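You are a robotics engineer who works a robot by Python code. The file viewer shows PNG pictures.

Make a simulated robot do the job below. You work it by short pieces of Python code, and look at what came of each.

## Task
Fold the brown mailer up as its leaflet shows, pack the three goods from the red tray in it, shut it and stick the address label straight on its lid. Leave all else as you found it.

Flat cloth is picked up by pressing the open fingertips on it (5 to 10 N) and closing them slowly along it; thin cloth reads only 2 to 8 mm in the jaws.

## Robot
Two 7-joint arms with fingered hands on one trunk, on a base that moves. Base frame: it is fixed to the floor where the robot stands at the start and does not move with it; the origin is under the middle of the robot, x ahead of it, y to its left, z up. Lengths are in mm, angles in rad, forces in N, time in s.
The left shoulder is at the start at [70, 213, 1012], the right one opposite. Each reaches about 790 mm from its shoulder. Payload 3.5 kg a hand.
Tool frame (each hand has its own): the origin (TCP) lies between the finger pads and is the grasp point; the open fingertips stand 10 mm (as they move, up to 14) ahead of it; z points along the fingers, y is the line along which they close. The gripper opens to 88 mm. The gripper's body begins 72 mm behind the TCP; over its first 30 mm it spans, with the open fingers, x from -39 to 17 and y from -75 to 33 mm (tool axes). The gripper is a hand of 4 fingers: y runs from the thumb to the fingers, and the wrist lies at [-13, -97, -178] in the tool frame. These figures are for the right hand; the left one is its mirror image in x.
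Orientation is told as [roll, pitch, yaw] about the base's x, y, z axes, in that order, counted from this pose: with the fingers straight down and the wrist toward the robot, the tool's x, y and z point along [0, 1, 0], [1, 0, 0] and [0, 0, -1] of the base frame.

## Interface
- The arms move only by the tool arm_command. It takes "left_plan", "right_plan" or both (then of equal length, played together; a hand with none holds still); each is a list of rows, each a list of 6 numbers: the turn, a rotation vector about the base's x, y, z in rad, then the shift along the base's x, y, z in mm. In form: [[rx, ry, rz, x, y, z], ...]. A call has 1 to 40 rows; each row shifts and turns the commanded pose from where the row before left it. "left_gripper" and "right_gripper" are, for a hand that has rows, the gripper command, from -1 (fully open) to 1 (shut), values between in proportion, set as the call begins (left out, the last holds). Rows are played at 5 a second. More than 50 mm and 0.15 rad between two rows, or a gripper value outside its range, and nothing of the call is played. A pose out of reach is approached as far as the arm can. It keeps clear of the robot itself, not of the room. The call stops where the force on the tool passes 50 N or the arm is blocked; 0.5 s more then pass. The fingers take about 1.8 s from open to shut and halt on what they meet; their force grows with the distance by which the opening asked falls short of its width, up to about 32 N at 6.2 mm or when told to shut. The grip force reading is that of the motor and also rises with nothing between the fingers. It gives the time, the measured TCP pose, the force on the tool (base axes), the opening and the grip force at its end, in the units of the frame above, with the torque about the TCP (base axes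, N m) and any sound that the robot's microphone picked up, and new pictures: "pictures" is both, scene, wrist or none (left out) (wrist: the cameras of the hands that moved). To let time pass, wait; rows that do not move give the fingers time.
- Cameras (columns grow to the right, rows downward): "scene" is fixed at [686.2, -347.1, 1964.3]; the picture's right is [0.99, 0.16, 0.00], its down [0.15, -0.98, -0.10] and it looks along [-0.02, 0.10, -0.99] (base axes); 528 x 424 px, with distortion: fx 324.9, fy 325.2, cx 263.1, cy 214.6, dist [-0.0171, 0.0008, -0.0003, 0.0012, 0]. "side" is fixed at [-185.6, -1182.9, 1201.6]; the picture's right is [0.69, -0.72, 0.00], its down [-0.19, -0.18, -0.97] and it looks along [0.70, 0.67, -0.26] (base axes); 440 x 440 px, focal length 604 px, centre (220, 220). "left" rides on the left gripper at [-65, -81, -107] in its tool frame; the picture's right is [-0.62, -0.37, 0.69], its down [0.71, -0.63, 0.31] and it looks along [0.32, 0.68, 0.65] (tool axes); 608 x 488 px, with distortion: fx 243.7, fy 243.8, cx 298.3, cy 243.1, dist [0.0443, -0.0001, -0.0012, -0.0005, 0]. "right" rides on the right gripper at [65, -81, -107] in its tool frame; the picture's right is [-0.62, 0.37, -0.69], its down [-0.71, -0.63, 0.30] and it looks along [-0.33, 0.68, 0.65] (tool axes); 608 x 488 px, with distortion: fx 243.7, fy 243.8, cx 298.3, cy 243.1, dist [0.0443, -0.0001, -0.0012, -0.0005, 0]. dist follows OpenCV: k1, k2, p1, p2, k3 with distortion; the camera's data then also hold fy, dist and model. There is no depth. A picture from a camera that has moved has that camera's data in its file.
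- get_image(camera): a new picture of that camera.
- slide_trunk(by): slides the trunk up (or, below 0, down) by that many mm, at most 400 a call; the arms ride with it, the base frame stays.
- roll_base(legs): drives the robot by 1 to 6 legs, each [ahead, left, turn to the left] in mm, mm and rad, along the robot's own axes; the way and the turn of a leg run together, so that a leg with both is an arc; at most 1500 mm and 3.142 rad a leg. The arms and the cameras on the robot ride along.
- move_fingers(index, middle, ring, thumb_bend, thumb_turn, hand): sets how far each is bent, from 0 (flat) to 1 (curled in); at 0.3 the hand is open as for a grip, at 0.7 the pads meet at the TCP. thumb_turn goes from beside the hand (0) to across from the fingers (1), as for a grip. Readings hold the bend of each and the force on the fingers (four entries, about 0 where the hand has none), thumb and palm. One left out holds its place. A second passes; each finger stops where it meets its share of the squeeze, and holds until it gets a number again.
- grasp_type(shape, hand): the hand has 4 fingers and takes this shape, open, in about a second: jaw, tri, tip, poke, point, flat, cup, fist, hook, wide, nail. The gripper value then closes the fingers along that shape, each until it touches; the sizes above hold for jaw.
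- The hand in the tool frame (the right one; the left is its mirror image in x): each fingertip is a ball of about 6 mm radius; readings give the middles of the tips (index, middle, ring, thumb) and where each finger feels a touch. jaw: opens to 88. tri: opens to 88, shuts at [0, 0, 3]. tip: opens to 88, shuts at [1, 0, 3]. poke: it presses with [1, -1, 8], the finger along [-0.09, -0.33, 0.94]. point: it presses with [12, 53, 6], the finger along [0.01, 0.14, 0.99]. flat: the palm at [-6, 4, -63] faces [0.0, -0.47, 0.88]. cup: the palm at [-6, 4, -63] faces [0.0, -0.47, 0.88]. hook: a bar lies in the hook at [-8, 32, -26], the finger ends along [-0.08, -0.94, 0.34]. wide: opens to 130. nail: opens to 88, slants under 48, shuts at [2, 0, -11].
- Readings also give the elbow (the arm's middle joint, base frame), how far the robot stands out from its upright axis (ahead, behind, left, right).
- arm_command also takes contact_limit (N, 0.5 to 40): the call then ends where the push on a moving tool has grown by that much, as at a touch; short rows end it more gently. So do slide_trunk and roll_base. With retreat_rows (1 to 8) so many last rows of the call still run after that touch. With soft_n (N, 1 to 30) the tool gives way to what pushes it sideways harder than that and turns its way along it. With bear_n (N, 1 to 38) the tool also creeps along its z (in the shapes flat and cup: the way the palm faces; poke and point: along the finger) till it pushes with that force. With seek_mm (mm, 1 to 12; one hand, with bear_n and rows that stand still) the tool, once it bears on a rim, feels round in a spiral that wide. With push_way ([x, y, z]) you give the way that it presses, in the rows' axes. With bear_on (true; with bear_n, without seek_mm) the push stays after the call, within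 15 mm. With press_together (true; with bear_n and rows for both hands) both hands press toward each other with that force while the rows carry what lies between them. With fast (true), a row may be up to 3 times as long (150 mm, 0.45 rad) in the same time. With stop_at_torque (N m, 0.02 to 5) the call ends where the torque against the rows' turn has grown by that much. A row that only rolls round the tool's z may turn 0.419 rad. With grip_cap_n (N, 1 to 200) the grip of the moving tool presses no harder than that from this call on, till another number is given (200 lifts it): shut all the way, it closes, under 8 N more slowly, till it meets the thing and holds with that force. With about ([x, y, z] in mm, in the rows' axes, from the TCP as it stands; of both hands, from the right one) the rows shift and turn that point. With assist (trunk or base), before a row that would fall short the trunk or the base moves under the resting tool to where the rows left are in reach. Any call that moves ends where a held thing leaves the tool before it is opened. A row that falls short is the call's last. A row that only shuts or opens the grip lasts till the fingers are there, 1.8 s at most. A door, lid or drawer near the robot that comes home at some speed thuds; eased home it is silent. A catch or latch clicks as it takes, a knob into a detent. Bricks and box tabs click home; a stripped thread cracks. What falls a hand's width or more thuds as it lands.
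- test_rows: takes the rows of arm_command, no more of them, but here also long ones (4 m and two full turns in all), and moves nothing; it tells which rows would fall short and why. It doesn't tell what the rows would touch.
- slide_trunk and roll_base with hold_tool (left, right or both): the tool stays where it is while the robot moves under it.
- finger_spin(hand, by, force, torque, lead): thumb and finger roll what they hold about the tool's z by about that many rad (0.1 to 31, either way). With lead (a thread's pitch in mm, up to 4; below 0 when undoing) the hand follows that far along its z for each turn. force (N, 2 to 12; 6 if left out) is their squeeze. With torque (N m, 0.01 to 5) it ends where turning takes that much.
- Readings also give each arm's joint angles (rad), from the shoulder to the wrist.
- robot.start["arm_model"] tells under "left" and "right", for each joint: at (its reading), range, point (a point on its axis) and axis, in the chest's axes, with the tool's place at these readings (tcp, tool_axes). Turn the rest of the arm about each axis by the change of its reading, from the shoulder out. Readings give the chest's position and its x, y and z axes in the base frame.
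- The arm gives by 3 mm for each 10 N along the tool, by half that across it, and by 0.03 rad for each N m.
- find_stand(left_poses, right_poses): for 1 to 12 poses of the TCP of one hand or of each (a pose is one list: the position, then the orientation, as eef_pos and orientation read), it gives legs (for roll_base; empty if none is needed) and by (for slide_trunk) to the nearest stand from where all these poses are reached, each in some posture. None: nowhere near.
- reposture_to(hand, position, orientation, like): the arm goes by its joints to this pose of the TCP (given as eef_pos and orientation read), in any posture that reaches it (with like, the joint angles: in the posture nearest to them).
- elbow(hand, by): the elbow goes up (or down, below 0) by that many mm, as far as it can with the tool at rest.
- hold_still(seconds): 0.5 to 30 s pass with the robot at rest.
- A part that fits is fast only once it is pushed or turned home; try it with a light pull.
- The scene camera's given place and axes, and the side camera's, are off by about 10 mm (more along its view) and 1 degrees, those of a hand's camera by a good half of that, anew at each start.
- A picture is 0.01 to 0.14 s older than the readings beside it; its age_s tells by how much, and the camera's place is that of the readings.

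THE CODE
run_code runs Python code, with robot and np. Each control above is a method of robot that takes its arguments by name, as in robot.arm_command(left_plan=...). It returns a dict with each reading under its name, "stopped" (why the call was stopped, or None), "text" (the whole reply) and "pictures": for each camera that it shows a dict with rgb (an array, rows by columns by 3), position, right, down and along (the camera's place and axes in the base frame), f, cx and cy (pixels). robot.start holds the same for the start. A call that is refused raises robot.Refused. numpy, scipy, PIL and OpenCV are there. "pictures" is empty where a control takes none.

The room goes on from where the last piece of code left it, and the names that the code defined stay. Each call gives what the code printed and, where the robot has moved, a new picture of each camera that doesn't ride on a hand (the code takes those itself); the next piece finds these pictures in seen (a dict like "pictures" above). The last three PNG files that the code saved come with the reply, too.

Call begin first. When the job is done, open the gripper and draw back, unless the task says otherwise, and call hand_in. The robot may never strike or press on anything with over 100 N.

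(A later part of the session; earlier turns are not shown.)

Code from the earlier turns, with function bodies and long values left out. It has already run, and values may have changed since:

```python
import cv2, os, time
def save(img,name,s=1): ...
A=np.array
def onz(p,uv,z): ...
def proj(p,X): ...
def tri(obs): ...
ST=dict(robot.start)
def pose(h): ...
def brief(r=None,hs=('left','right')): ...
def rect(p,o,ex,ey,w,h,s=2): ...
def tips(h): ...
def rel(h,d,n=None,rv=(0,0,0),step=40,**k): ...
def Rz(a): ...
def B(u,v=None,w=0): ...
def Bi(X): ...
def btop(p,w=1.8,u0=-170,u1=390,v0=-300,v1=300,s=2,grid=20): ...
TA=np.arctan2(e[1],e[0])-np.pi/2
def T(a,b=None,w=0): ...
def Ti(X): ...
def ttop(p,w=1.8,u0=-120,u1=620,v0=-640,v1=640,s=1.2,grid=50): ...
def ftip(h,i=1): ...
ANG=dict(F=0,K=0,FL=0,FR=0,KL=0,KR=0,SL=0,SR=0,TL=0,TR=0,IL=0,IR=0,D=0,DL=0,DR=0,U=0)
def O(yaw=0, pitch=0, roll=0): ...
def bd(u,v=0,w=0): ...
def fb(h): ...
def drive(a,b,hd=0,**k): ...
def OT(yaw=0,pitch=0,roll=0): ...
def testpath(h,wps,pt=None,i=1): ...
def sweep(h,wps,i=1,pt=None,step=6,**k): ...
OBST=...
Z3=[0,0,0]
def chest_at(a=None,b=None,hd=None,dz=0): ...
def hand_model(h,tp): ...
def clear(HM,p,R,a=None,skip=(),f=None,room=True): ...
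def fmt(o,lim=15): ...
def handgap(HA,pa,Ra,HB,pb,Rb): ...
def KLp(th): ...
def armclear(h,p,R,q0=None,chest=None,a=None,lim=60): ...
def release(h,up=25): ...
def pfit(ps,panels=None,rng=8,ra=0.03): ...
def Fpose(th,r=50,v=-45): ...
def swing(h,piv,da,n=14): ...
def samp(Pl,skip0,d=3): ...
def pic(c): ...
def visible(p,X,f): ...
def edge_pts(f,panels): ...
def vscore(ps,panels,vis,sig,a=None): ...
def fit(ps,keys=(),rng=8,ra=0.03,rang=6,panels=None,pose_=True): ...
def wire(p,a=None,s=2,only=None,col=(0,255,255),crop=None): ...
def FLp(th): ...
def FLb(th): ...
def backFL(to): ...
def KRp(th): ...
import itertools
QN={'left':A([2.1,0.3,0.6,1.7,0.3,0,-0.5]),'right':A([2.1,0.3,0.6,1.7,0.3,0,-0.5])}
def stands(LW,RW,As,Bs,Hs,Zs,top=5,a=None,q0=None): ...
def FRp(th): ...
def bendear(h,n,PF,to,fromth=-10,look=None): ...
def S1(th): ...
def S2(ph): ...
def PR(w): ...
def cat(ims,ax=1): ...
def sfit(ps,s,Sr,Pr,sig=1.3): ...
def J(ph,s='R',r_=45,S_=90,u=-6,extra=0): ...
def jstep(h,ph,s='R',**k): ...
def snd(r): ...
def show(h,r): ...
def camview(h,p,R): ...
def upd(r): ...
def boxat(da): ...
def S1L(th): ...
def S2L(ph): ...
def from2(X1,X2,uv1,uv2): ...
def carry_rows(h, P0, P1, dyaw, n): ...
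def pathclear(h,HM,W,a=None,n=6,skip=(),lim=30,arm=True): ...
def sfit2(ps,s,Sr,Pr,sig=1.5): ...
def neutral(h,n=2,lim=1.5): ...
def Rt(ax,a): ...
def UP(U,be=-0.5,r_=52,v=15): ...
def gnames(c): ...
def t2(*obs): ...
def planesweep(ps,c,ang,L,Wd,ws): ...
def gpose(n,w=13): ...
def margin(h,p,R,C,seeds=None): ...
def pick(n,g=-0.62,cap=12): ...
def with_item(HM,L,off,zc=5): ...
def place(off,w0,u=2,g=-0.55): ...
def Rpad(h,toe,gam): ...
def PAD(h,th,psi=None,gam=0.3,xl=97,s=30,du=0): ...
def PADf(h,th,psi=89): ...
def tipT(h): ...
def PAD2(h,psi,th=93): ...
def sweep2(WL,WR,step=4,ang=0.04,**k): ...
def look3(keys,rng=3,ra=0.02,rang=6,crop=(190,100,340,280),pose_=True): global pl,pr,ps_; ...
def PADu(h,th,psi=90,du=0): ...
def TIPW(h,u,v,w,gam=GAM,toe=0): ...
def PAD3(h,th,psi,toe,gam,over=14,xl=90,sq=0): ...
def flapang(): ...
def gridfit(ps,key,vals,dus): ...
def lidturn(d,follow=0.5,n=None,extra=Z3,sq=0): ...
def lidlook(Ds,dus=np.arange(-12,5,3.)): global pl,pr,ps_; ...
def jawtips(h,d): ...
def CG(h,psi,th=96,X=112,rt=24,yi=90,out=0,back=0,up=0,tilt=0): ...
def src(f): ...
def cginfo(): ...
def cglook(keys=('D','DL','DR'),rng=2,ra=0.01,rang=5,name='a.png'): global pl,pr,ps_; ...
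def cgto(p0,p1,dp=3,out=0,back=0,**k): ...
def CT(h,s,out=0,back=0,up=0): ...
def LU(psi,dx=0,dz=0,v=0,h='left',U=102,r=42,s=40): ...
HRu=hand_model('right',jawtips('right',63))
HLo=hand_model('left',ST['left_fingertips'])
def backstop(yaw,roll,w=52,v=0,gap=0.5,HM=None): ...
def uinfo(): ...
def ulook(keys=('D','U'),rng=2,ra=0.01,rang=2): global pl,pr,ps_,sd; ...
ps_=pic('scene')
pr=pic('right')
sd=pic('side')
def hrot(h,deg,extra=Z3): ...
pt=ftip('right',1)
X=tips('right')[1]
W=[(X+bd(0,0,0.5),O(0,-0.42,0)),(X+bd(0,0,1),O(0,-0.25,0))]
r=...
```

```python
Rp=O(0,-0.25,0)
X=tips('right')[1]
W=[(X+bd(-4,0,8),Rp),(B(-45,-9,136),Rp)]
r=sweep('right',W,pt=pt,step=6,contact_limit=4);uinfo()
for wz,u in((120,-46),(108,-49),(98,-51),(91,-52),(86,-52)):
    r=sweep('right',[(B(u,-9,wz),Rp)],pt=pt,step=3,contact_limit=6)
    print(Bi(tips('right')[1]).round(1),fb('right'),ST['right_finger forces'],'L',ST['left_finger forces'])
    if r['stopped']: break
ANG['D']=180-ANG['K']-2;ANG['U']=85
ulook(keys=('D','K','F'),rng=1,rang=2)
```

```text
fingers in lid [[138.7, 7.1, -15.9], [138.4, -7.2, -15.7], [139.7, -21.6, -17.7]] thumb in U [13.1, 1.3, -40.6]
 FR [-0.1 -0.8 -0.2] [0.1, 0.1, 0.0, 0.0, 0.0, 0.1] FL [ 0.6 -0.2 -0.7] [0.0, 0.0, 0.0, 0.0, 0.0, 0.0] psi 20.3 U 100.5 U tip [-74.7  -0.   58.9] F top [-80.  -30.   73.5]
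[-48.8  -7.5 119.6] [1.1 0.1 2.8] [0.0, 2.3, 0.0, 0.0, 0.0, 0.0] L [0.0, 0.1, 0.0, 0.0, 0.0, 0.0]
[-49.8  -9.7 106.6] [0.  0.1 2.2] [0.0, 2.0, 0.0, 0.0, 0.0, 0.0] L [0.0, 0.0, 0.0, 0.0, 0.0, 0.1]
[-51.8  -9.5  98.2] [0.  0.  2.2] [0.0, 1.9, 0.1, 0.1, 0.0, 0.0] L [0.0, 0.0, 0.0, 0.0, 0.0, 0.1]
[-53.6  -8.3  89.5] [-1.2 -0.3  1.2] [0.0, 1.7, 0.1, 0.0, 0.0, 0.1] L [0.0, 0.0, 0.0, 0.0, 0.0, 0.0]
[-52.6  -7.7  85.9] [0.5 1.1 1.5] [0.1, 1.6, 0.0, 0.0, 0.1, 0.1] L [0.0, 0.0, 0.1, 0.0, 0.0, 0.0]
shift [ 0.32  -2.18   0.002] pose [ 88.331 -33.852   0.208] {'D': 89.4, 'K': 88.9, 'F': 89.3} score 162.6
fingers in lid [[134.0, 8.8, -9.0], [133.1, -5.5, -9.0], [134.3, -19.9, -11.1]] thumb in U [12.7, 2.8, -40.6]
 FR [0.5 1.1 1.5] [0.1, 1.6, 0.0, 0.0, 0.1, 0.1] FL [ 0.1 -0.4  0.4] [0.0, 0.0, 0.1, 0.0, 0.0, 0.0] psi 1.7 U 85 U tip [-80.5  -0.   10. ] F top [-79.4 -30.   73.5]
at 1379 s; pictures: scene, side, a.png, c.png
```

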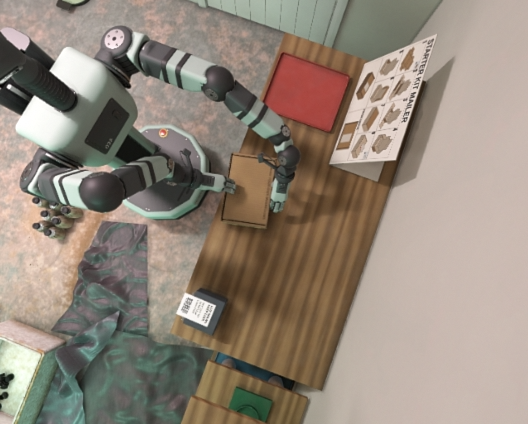

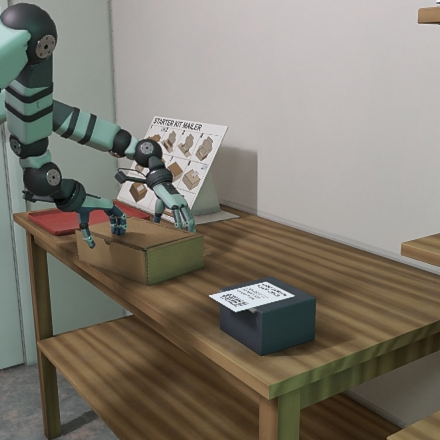

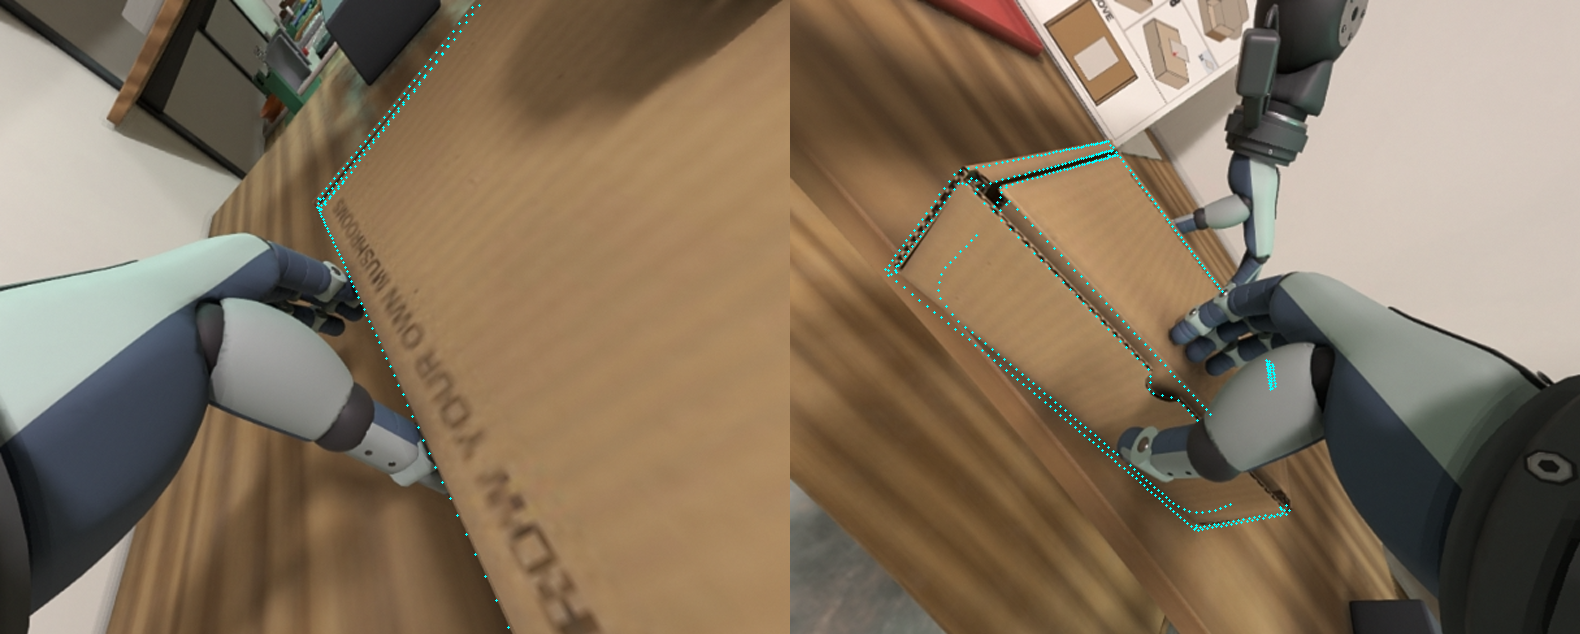

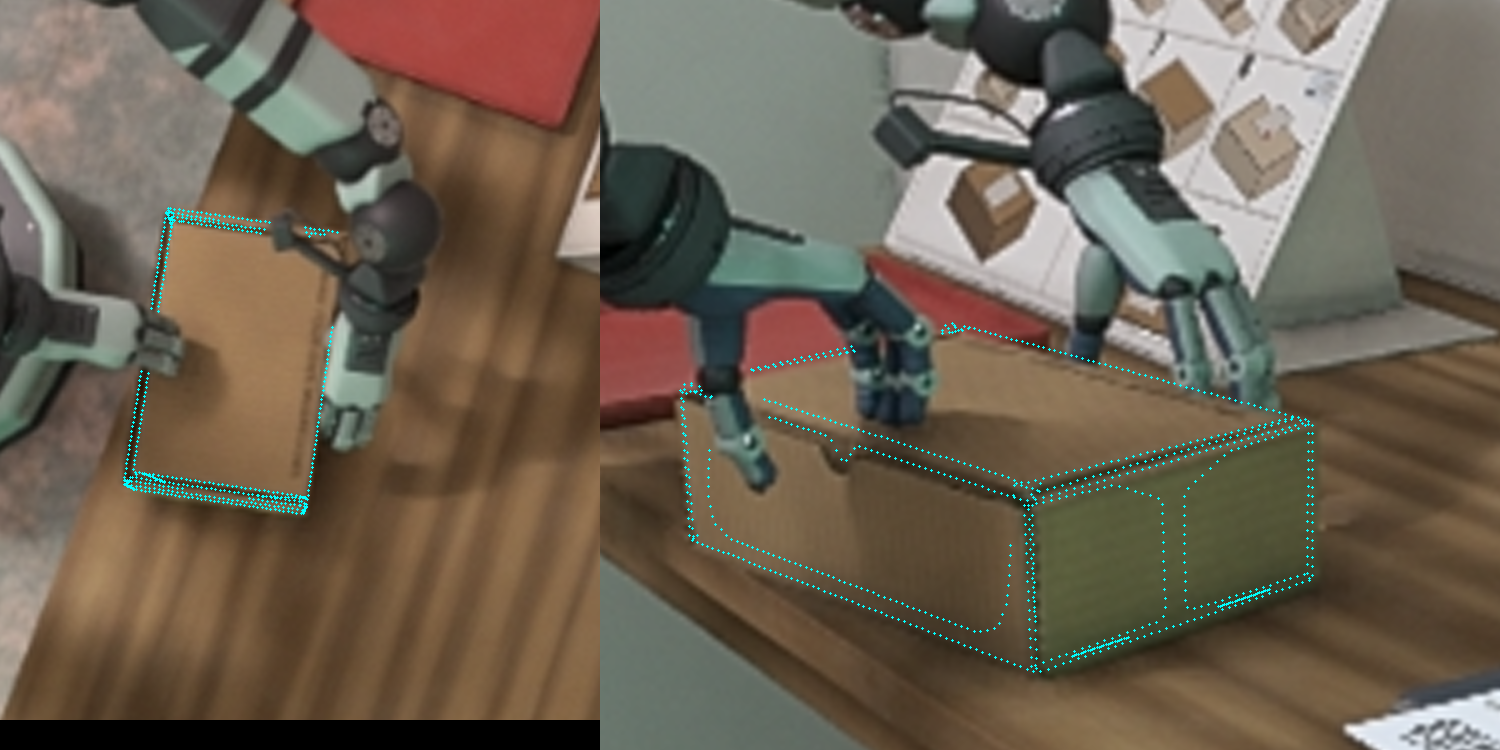

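```python
for k in range(5):
    r=rel('right',[0,0,-2.5],n=2,contact_limit=5)
    print(Bi(tips('right')[1]).round(1),fb('right'),ST['right_finger forces'],r['stopped'])
    if r['stopped'] or sum(ST['right_finger forces'][:3])>5: break
r=upd(robot.hold_still(seconds=2));print(Bi(tips('right')[1]).round(1),fb('right'),ST['right_finger forces'])
for k in range(6):
    r=rel('right',[0,0,3.],n=2)
    print('up',Bi(tips('right')[1]).round(1),ST['right_finger forces'])
    if sum(ST['right_finger forces'][:3])<0.2: break
r=rel('right',[0,0,25.],n=3)
ulook(keys=('D','K','F'),rng=1,rang=2)
```

```text
[-55.4  -6.2  85.9] [-0.4 -0.2  1.9] [0.1, 1.7, 0.0, 0.1, 0.0, 0.0] None
[-54.8  -5.7  84.2] [-1.   0.8  1.2] [0.1, 1.2, 0.0, 0.0, 0.0, 0.1] None
[-54.2  -6.4  80.2] [-1.3  0.2  2.7] [0.0, 2.8, 0.0, 0.0, 0.1, 0.1] None
[-53.   -6.7  78.1] [-0.8 -0.3  3.7] [0.1, 4.6, 0.0, 0.0, 0.0, 0.0] None
[-52.6  -6.9  78. ] [-0.9 -1.2  9.5] [0.0, 9.3, 0.1, 0.1, 0.1, 0.0] None
[-55.   -5.   78.1] [-0.4  0.3 11.3] [0.0, 10.9, 0.1, 0.0, 0.0, 0.1]
up [-55.2  -4.8  78.6] [0.1, 4.8, 0.0, 0.1, 0.0, 0.0]
up [-57.   -4.8  79.5] [0.0, 0.9, 0.1, 0.0, 0.1, 0.0]
up [-55.9  -5.3  83.2] [0.0, 0.1, 0.0, 0.1, 0.0, 0.0]
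shift [-0.493 -0.507 -0.001] pose [ 87.954 -34.45    0.207] {'D': 92.1, 'K': 89.8, 'F': 89.5} score 174.2
fingers in lid [[132.3, 9.4, -39.0], [131.7, -6.5, -39.0], [132.3, -19.3, -41.1]] thumb in U [-21.0, 3.4, -42.8]
 FR [-0.4  0.1  0.7] [0.0, 0.1, 0.0, 0.0, 0.1, 0.0] FL [-1.6  0.1 -0.6] [0.0, 0.1, 0.0, 0.1, 0.0, 0.0] psi -1.8 U 85 U tip [-77.4  -0.    0.2] F top [-79.1 -30.   73.5]
at 1388 s; pictures: scene, side, a.png, c.png
```

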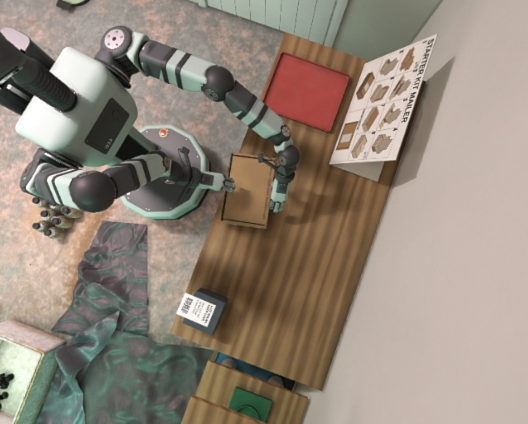

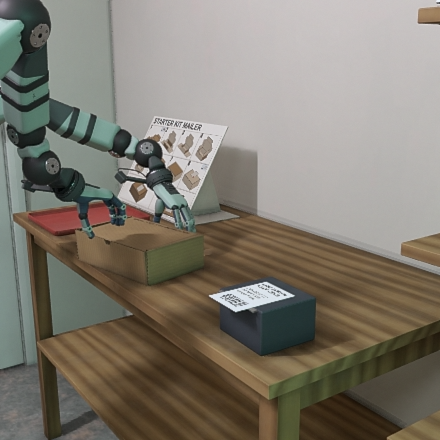

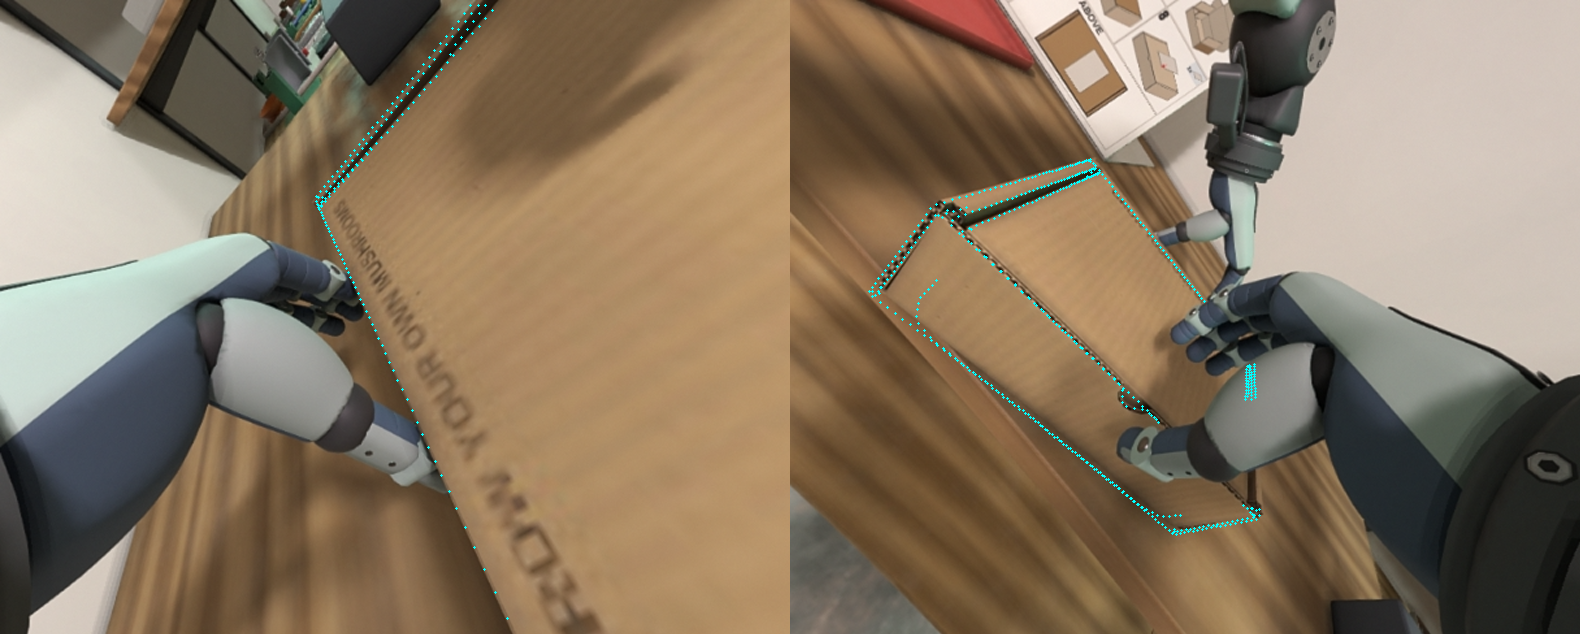

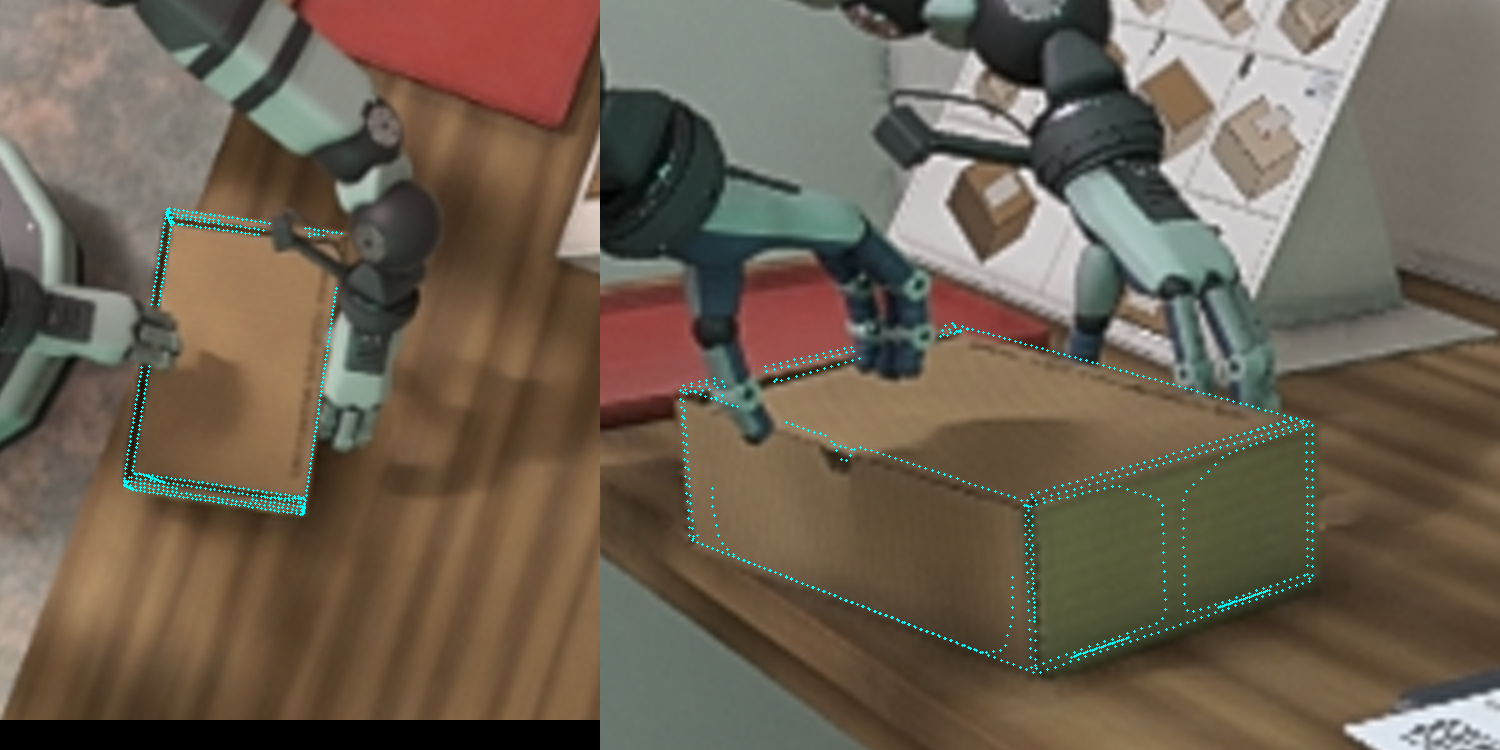

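```python
r=rel('left',bd(15,0,0),n=3);r=rel('left',bd(0,10,110),step=25);r=rel('right',bd(0,-10,70),step=25);brief(r)
r=upd(robot.hold_still(seconds=10))
ulook(keys=('D','K','F'),rng=1,rang=2)
save(cat([cv2.resize(sd['rgb'][270:360,195:330],None,fx=7,fy=7,interpolation=cv2.INTER_CUBIC),cv2.resize(ps_['rgb'][275:345,165:240],None,fx=8,fy=8,interpolation=cv2.INTER_CUBIC)]),'b.png')
```

```text
left pos [723.8, -157.4, 921.3] ori [-0.099, -0.001, -1.53] F [-0.1, 0.4, 0.7] w 87.2 gf 0.1 ff [0.0, 0.0, 0.1, 0.0, 0.0, 0.1]
right pos [534.1, -169.4, 932.5] ori [0.003, -0.255, 0.002] F [0.0, 0.1, -0.3] w 50.0 gf 0.1 ff [0.1, 0.0, 0.0, 0.1, 0.0, 0.0]
shift [ 0.015 -0.395 -0.007] pose [ 88.05  -34.833   0.2  ] {'D': 92.1, 'K': 89.1, 'F': 88.4} score 218.0
fingers in lid [[129.9, -1.6, -107.7], [129.3, -17.5, -107.7], [129.8, -30.3, -109.8]] thumb in U [-89.0, -8.0, -46.2]
 FR [-0.3 -0.8 -0.3] [0.0, 0.0, 0.1, 0.1, 0.1, 0.0] FL [-0.   0.1 -0.8] [0.1, 0.1, 0.1, 0.0, 0.0, 0.1] psi -1.2 U 85 U tip [-77.4   0.    1.9] F top [-80.5 -30.   73.5]
at 1402 s; pictures: scene, side, a.png, c.png, b.png
```

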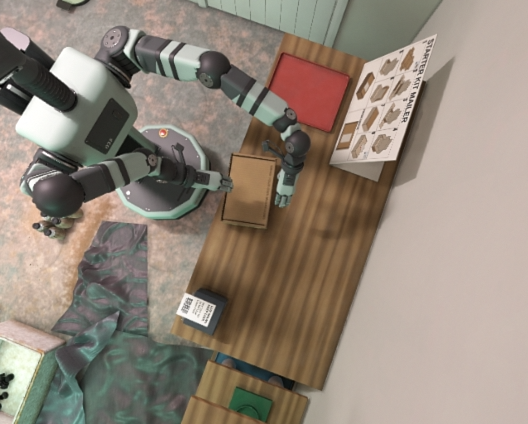

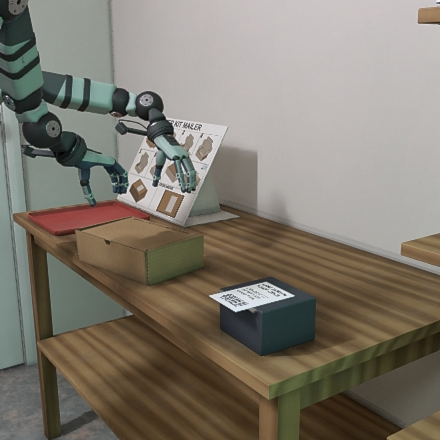

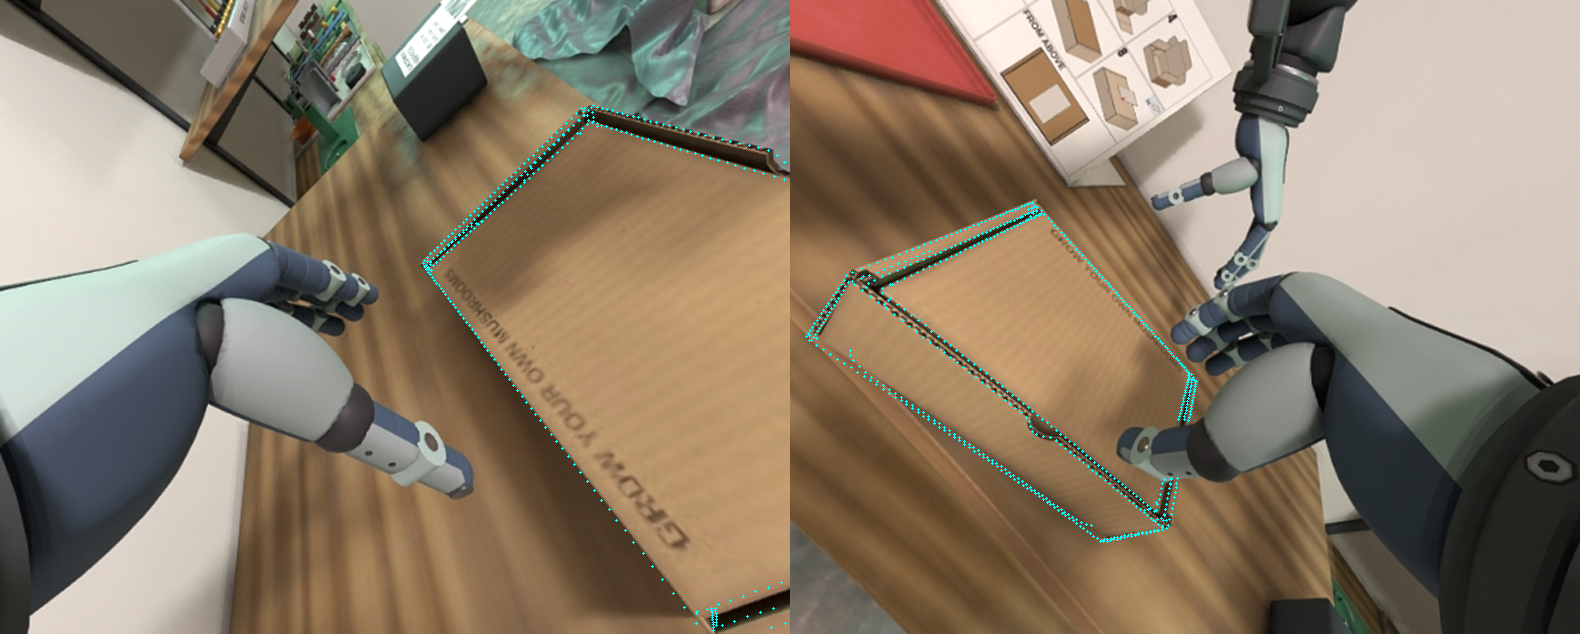

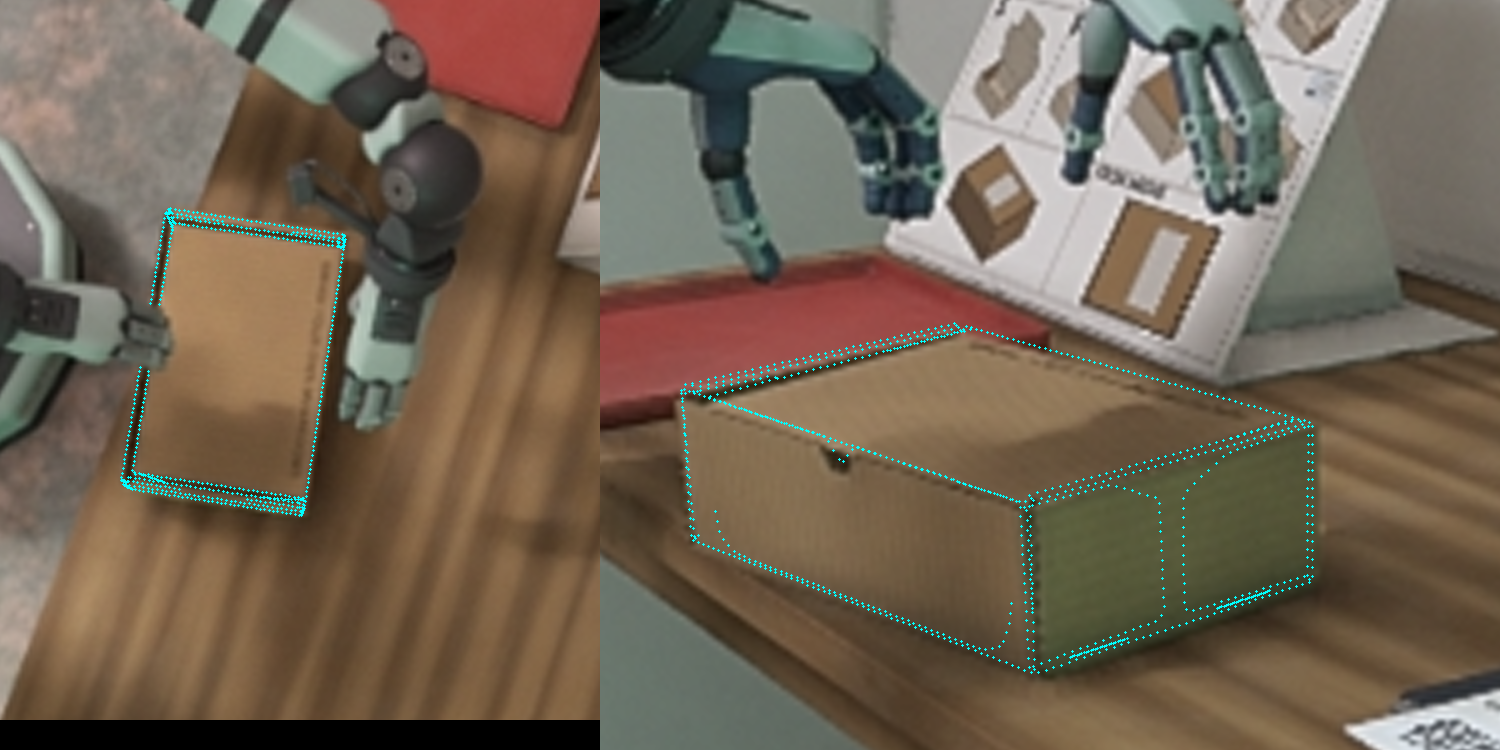

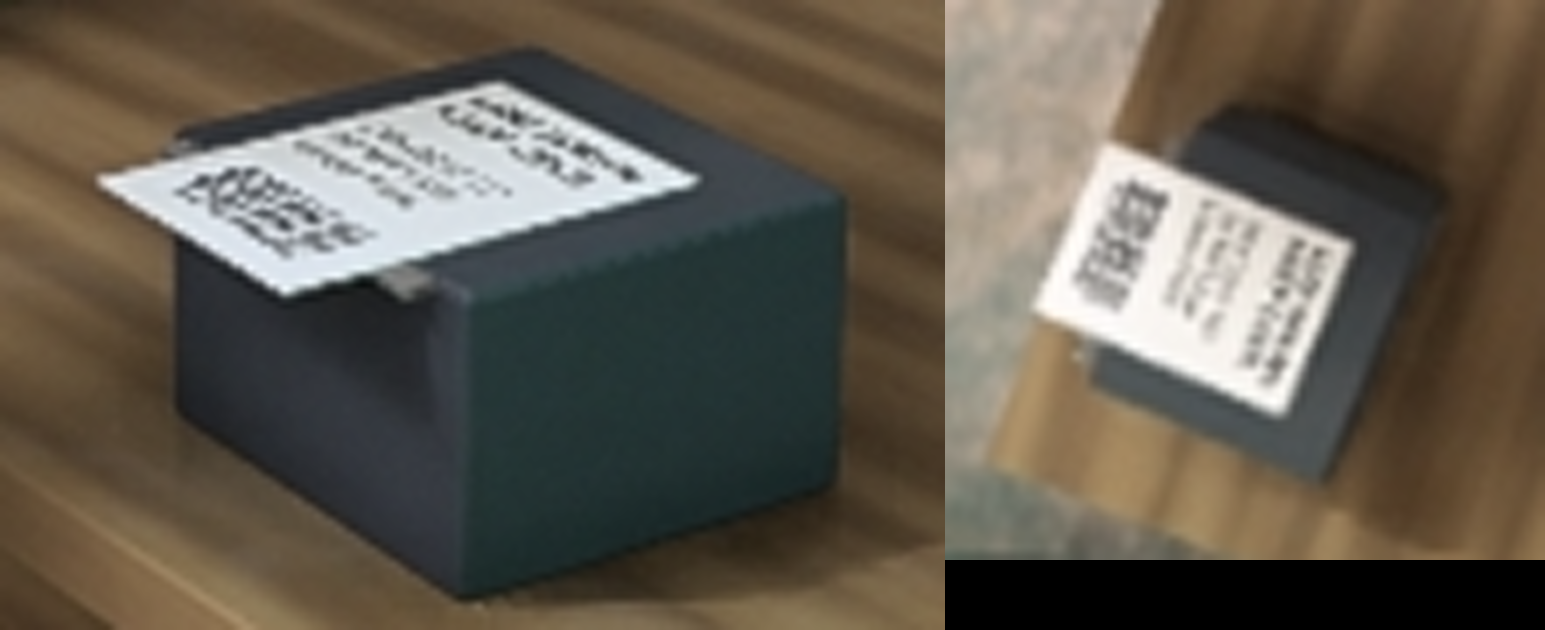

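```python
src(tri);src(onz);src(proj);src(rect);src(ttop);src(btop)
print(OBST)
# step-8 panel, from scene and right camera
X8=tri([(ps_,(381,148)),(pr,((1120-790)/1.3,98/1.3))]) if False else None
save(cat([cv2.resize(pr['rgb'][0:170,130:350],None,fx=4,fy=4,interpolation=cv2.INTER_CUBIC),cv2.resize(ps_['rgb'][25:195,320:445],None,fx=4,fy=4,interpolation=cv2.INTER_CUBIC)]),'a.png')
```

```text
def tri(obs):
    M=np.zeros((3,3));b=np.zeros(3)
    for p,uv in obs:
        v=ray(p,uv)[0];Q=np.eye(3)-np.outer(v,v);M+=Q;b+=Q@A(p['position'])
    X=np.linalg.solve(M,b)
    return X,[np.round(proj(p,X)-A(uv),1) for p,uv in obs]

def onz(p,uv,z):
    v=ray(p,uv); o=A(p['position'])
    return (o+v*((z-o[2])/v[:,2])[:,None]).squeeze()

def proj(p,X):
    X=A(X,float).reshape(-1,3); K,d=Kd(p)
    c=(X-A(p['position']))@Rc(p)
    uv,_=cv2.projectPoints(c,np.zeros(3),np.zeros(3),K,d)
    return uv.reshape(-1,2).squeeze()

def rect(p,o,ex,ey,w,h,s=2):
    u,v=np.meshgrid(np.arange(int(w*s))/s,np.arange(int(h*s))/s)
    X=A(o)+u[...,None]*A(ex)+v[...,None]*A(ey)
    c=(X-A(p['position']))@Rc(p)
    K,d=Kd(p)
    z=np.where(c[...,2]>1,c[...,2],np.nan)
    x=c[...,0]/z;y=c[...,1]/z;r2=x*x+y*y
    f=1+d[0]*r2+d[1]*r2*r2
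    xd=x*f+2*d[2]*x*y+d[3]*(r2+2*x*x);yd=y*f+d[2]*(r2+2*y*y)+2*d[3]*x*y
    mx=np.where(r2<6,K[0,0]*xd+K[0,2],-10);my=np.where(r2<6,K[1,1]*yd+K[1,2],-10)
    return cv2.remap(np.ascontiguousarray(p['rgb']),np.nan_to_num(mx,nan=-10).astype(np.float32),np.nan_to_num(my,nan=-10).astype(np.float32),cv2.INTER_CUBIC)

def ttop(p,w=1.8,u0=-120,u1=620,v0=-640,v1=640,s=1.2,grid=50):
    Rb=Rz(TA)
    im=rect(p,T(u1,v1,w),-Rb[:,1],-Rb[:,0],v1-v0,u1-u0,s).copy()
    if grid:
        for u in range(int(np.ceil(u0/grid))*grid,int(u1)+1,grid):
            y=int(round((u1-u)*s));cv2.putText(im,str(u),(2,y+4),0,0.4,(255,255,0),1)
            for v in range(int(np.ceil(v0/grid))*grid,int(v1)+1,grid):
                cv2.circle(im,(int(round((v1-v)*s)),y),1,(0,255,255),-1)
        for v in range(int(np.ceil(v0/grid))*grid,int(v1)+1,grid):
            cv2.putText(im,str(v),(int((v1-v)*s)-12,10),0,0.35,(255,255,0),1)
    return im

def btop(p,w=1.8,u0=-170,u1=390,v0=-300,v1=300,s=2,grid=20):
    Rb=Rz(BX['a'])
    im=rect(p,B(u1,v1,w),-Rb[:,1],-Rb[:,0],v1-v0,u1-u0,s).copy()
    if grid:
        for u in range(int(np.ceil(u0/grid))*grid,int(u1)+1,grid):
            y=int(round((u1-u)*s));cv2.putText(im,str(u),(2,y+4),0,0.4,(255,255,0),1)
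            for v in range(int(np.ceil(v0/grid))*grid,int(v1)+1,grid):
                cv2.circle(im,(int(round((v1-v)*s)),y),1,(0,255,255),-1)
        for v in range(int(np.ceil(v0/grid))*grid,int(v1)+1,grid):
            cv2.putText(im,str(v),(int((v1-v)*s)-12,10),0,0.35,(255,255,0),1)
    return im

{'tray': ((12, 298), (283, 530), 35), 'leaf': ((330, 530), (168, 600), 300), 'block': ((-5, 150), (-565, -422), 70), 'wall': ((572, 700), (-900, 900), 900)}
at 1402 s; pictures: a.png
```

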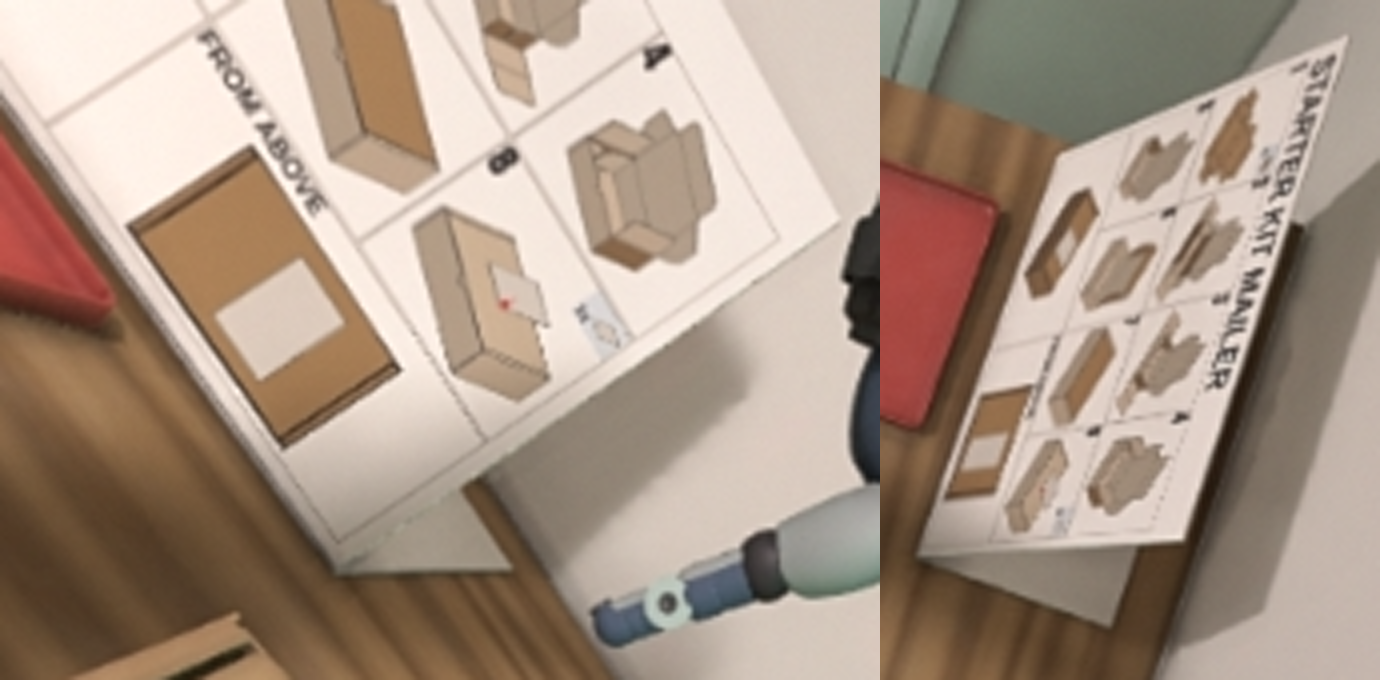

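```python
ANG['U']=87
WRa=[(B(-120,-220,200),O(-0.1,-0.5,0))]
pathclear('right',HRu,WRa,lim=40);ok1=testpath('right',WRa,pt=Z3)
HLc=hand_model('left',jawtips('left',13))
Rq=O(-0.25,-0.8,0)
WLp=[(B(60,90,200),O(-0.9,-0.2,0)),(B(-90,70,170),Rq),(B(-108,45,45),Rq)]
pathclear('left',HLo,WLp[:2],lim=40);ok2=testpath('left',WLp+[(B(-50,45,45),Rq)],pt=Z3)
print(fmt(clear(HLc,*WLp[2]),40),armclear('left',*WLp[2]))
```

```text
0 [-120. -220.  200.]  | err 0 m 0.15
right every row is in reach
0 [ 60.  90. 200.]  | err 0 m 0.41
1 [-90.  70. 170.]  | err 296 m 0.0
left ([1, 2, 3, 4], 'left hand would fall short: row 2, 3, 4 (row 2: joint 4 at its end (1 is at the shoulder); short by 42.0 mm and 0.244 rad; another posture of the arm reaches the last pose; with assist the robot looks for a place from which the rows are in reach)')
F:7(f2) U:14(f2) D:16(f2) table:40(t3) err 44 margin 0.00
at 1402 s; pictures: scene, side
```

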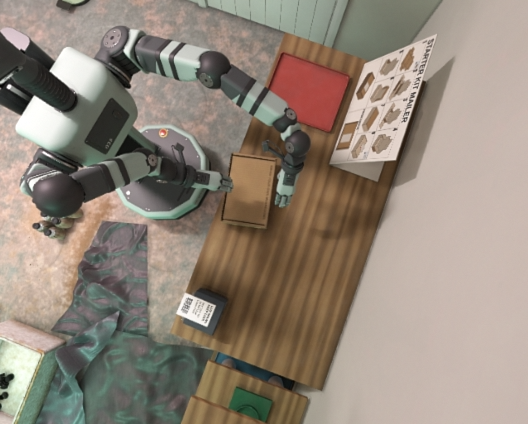

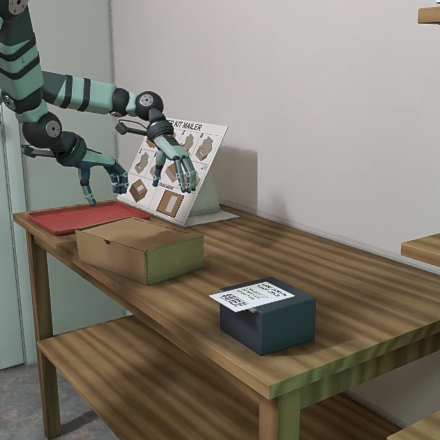

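```python
sc=[(185.1,292.3),(215.8,304.8),(207.0,326.8),(175.4,313.0)];sv=[(208.4,295.4),(266.4,281.1),(294.8,295.2),(234.9,311.8)]
LC=[]
for a_,b_ in zip(sc,sv):
    X,e=tri([(ps_,a_),(sd,b_)]);LC.append(X);print(Ti(X).round(1),e)
LC=A(LC);print([round(np.linalg.norm(LC[i]-LC[(i+1)%4]),1) for i in range(4)])
d_=Ti(LC[1])+Ti(LC[2])-Ti(LC[0])-Ti(LC[3]);lyaw=np.arctan2(d_[1],d_[0]);print('yaw',lyaw)
near=(LC[0]+LC[3])/2;lx=Rz(TA+lyaw)[:,0]
Rg=OT(lyaw,-np.pi/2,0);print((Rz(TA).T@Rg).round(2))
pg=near+lx*14
for a_,b_,hd,dz in itertools.product([-640,-560,-480],[-40],[-0.6,-0.3,0],[0,-120,-240]):
    C=chest_at(a_,b_,hd,dz)
    print(a_,b_,hd,dz,margin('right',pg,Rg,C),margin('right',pg-lx*80+A([0,0,30]),Rg,C))
```

```text
[   8.9 -440.3   73.4] [array([-0.2, -0.3]), array([ 0.7, -0. ])]
[ 123.  -444.    74.3] [array([0.1, 0.2]), array([-0.3, -0. ])]
[ 120.2 -521.3   75.1] [array([-0.1, -0.1]), array([ 0.3, -0.1])]
[   4.2 -516.6   73.6] [array([0.1, 0.1]), array([-0.2, -0. ])]
[np.float64(114.2), np.float64(77.3), np.float64(116.1), np.float64(76.5)]
yaw -0.0364442098736785
[[ 0.04  0.    1.  ]
 [ 1.   -0.   -0.04]
 [ 0.    1.   -0.  ]]
-640 -40 -0.6 0 -1.18 -0.18
-640 -40 -0.6 -120 -0.51 0.48
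-640 -40 -0.6 -240 -0.13 0.48
-640 -40 -0.3 0 -0.44 0.37
-640 -40 -0.3 -120 0.47 0.31
-640 -40 -0.3 -240 0.4 0.4
-640 -40 0 0 0.38 0.08
-640 -40 0 -120 0.14 0.13
-640 -40 0 -240 0.29 0.26
-560 -40 -0.6 0 -0.38 0.48
-560 -40 -0.6 -120 0.47 0.39
-560 -40 -0.6 -240 0.45 0.46
-560 -40 -0.3 0 0.39 0.25
-560 -40 -0.3 -120 0.28 0.28
-560 -40 -0.3 -240 0.37 0.35
-560 -40 0 0 0.16 0.07
-560 -40 0 -120 0.13 0.13
-560 -40 0 -240 0.2 0.41
-480 -40 -0.6 0 0.36 0.35
-480 -40 -0.6 -120 0.38 0.38
-480 -40 -0.6 -240 0.44 0.44
-480 -40 -0.3 0 0.24 0.21
-480 -40 -0.3 -120 0.27 0.17
-480 -40 -0.3 -240 0.32 0.26
-480 -40 0 0 0.07 0.19
-480 -40 0 -120 0.09 0.42
-480 -40 0 -240 0.35 0.26
at 1402 s; pictures: none, as the robot has not moved
```

```python
HRc=hand_model('right',jawtips('right',13));HRs2=hand_model('right',jawtips('right',24))
def RPL(tilt,L=98,ufar=58,v=-19,wl=73.5,dz=0):
    R=O(0,-np.pi/2+np.radians(tilt),0);far=B(ufar,v,wl+dz)
    return far-R[:,2]*L,R
for tilt in(15,20,24):
    p,R=RPL(tilt);print(tilt,Bi(p).round(),fmt(clear(HRc,p,R),30),'|',fmt(clear(HRs2,p,R),30))
pR,RR=RPL(21)
for yaw,pitch,roll in((-0.5,0,0),(-0.8,0,0),(-1.1,0,0),(-1.4,0,0),(-0.8,0,-0.2),(-1.1,0.0,-0.3),(-1.1,-0.3,-0.3),(-1.57,0,-0.2),(-1.57,-0.3,-0.2)):
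    Rl=O(yaw,pitch,roll);pL=B(45,-19,84)-Rl@A([0,0,3.])
    print(yaw,pitch,roll,handgap(HLc,pL,Rl,HRc,pR,RR),'wrist',Bi(pL+Rl@A([13,-97,-178.])).round(),fmt(clear(HLc,pL,Rl),20))
```

```text
15 [-37. -19.  99.] F:1(th) D:5(th) U:5(th) | F:-2(th) D:1(th) U:1(th)
20 [-34. -19. 107.] F:12(th) D:16(th) U:17(th) | F:10(th) D:11(th) U:13(th)
24 [-32. -19. 113.] F:21(th) D:23(th) U:26(th) | D:18(th) F:19(th) U:22(th)
-0.5 0 0 (23, np.str_('cam'), np.str_('f1')) wrist [-34.  39. 265.] D:4(t3) K:14(f2)
-0.8 0 0 (26, np.str_('cam'), np.str_('f0')) wrist [-13.  60. 265.] D:4(t3) K:12(t2)
-1.1 0 0 (42, np.str_('cam'), np.str_('f0')) wrist [ 13.  73. 265.] D:4(t3) K:11(t2)
-1.4 0 0 (57, np.str_('th'), np.str_('t0')) wrist [ 41.  79. 265.] D:4(t3) K:11(t2)
-0.8 0 -0.2 (46, np.str_('cam'), np.str_('f0')) wrist [ 12.  85. 259.] D:3(t2) K:9(f2)
-1.1 0.0 -0.3 (58, np.str_('th'), np.str_('t0')) wrist [ 60.  97. 253.] D:0(t2) K:6(t2)
-1.1 -0.3 -0.3 (58, np.str_('th'), np.str_('t0')) wrist [ 39. 138. 217.] D:2(t3) K:7(t2)
-1.57 0 -0.2 (60, np.str_('f0'), np.str_('t1')) wrist [ 94.  78. 259.] D:3(t2) K:8(t2)
-1.57 -0.3 -0.2 (59, np.str_('f0'), np.str_('t1')) wrist [ 94. 125. 222.] D:2(t3) K:9(t2)
at 1402 s; pictures: none, as the robot has not moved
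```

```python
Rl=O(-1.2,0,-0.1);pL=B(42,-19,84)
LWp=[(pL+A([0,0,60]),Rl),(pL,Rl)]
RWp=[(pR+A([0,0,40]),RR),(pR,RR),(pR+bd(-45,0,5),RR)]
out=stands(LWp,RWp,[-600,-550,-500],[-30,60,150],[-0.3,-0.1,0.1],[-200,-120],top=10,q0={'left':QN['left'],'right':A([1.3,0.2,0.3,1.7,0.3,0,-0.3])})
```

```text
0.36 (-500, 150, -0.3, -120, {'left': np.float64(0.36), 'right': np.float64(0.4)}, 99) {'left': array([ 2.1, -0. ,  0.6,  0.8,  0.3, -0.8, -0.7]), 'right': array([ 1.7,  0.7,  0.9,  1.9, -1. ,  0.6, -1.9])}
0.26 (-500, -30, -0.1, -200, {'left': np.float64(0.48), 'right': np.float64(0.26)}, 99) {'left': array([ 2.3,  0.1,  0.6,  0.8,  0.2, -1.1, -0.8]), 'right': array([ 2.4, -0. ,  0.9,  2. ,  1.2,  1.3,  0.5])}
0.26 (-500, 150, -0.3, -200, {'left': np.float64(0.26), 'right': np.float64(0.35)}, 99) {'left': array([ 2.1, -0.1,  0.5,  0.4,  0. , -1.2, -0.4]), 'right': array([ 2. ,  0.7,  0.8,  2. , -0.8,  0.7, -1.6])}
0.22 (-550, -30, -0.1, -120, {'left': np.float64(0.24), 'right': np.float64(0.22)}, 99) {'left': array([ 1.9, -0. ,  0.5,  0.3, -0. , -1.2, -0.7]), 'right': array([ 2.3, -0.2,  0.6,  1.8,  0.6,  1.4,  0.2])}
0.21 (-550, -30, -0.3, -200, {'left': np.float64(0.65), 'right': np.float64(0.21)}, 99) {'left': array([ 2.3,  0.3,  0.5,  0.7,  0.2, -1.1, -0.8]), 'right': array([ 2.4, -0.2,  0.7,  1.7,  0.1,  1.2, -0.3])}
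0.2 (-500, -30, -0.3, -200, {'left': np.float64(0.51), 'right': np.float64(0.2)}, 99) {'left': array([ 2.5,  0.4,  0.6,  1.1,  0.3, -0.9, -0.9]), 'right': array([ 2.5, -0.2,  0.8,  1.9,  0.5,  1.3,  0.1])}
0.2 (-500, -30, -0.1, -120, {'left': np.float64(0.55), 'right': np.float64(0.2)}, 99) {'left': array([ 2.2,  0.1,  0.7,  1. ,  0.2, -0.9, -0.9]), 'right': array([2.2, 0. , 0.8, 2. , 0.8, 1.6, 0.1])}
0.16 (-500, 60, -0.1, -120, {'left': np.float64(0.3), 'right': np.float64(0.16)}, 99) {'left': array([ 2.1, -0.1,  0.7,  0.7,  0.2, -0.9, -0.7]), 'right': array([ 2.4, -0.1,  0.3,  2.2,  0.5,  1.6,  0.4])}
0.09 (-500, 60, -0.1, -200, {'left': np.float64(0.16), 'right': np.float64(0.09)}, 99) {'left': array([ 2. , -0.2,  0.5,  0.2, -0. , -1.3, -0.5]), 'right': array([ 2.7, -0.3,  0.2,  2.2,  0.5,  1.4,  0.7])}
0.08 (-500, -30, 0.1, -120, {'left': np.float64(0.18), 'right': np.float64(0.08)}, 99) {'left': array([ 2. , -0.2,  0.6,  0.4,  0. , -1.1, -0.7]), 'right': array([ 2.3,  0.3,  0.6,  2.2,  0.4,  1.7, -0.2])}
at 1402 s; pictures: none, as the robot has not moved
```

```python
WLk=[(B(80,130,240),O(-0.9,-0.2,0)),(B(40,240,260),O(-0.5,-0.5,0))]
pathclear('left',HLo,WLk,lim=60);ok=testpath('left',WLk,pt=Z3)
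WRk=[(B(-60,-120,190),O(-0.1,-0.5,0))]
pathclear('right',HRu,WRk,lim=60);ok2=testpath('right',WRk,pt=Z3)
if ok and ok2:
    r=sweep('right',WRk,pt=Z3,step=25);r=sweep('left',WLk,pt=Z3,step=25);brief(r)
    r=drive(-620,-30,-0.1)
    print({h:(Bi(pose(h)[0]).round(),ST[h+'_joint angles']) for h in('left','right')})
```

```text
0 [ 80. 130. 240.]  | err 0 m 0.32
1 [ 40. 240. 260.]  | err 39 m 0.0
left every row is in reach
0 [ -60. -120.  190.]  | err 0 m 0.3
right every row is in reach
left pos [659.3, 77.4, 1017.6] ori [0.001, -0.494, -0.502] F [0.8, 0.1, 0.2] w 87.2 gf 0.1 ff [0.0, 0.1, 0.0, 0.1, 0.0, 0.1]
right pos [554.8, -281.6, 948.9] ori [-0.005, -0.497, -0.099] F [0.3, -0.2, 0.6] w 50.0 gf 0.0 ff [0.2, 0.0, 0.0, 0.0, 0.1, 0.0]
robot (array([-616.5,  -32.9]), np.float64(-0.099)) None
{'left': (array([-119.,  283.,  259.]), [2.967, 0.354, -0.45, 2.274, -0.499, 0.335, -0.723]), 'right': (array([-203.,  -82.,  191.]), [2.457, 0.276, 0.611, 2.232, 0.457, 0.787, -0.161])}
at 1411 s; pictures: scene, side
```

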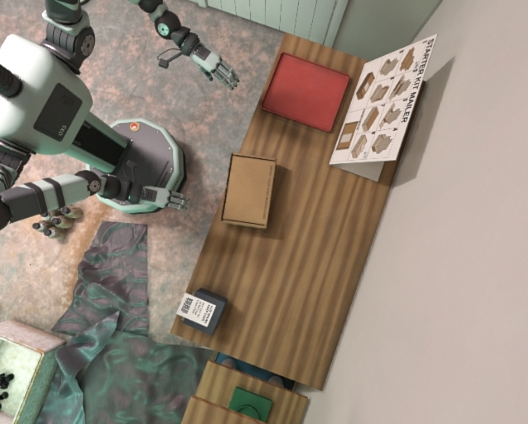

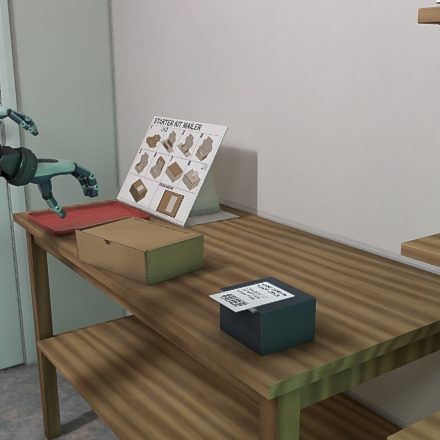

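```python
r=upd(robot.slide_trunk(by=-160));print(r['stopped'],{h:Ti(pose(h)[0]).round() for h in('left','right')})
WLk=[(T(-20,270,210),OT(-0.3,-1.0,0))]
pathclear('left',HLo,WLk,lim=80);ok=testpath('left',WLk,pt=Z3)
Rq=O(0.15,-1.1,0)
WRq=[(B(-150,-20,45),Rq),(B(-102,15,42),Rq)]
pathclear('right',HRc,WRq,lim=40);ok2=testpath('right',WRq+[(B(-55,15,42),Rq)],pt=Z3)
print(fmt(clear(HRc,B(-55,15,42),Rq),60))
```

```text
None {'left': array([-84., 219.,  99.]), 'right': array([ -95., -156.,   31.])}
0 [-45. 320. 210.]  | err 0 m 0.02
left every row is in reach
0 [-150.  -20.   45.]  | err 32 m 0.0
1 [-102.   15.   42.] F:8(f1) U:14(f1) D:17(f1) table:30(t3) base:34(t3) | err 0 m 0.18
right every row is in reach
D:-7(f2) U:-7(th) F:-6(th) base:22(th) table:24(th)
at 1414 s; pictures: scene, side
```

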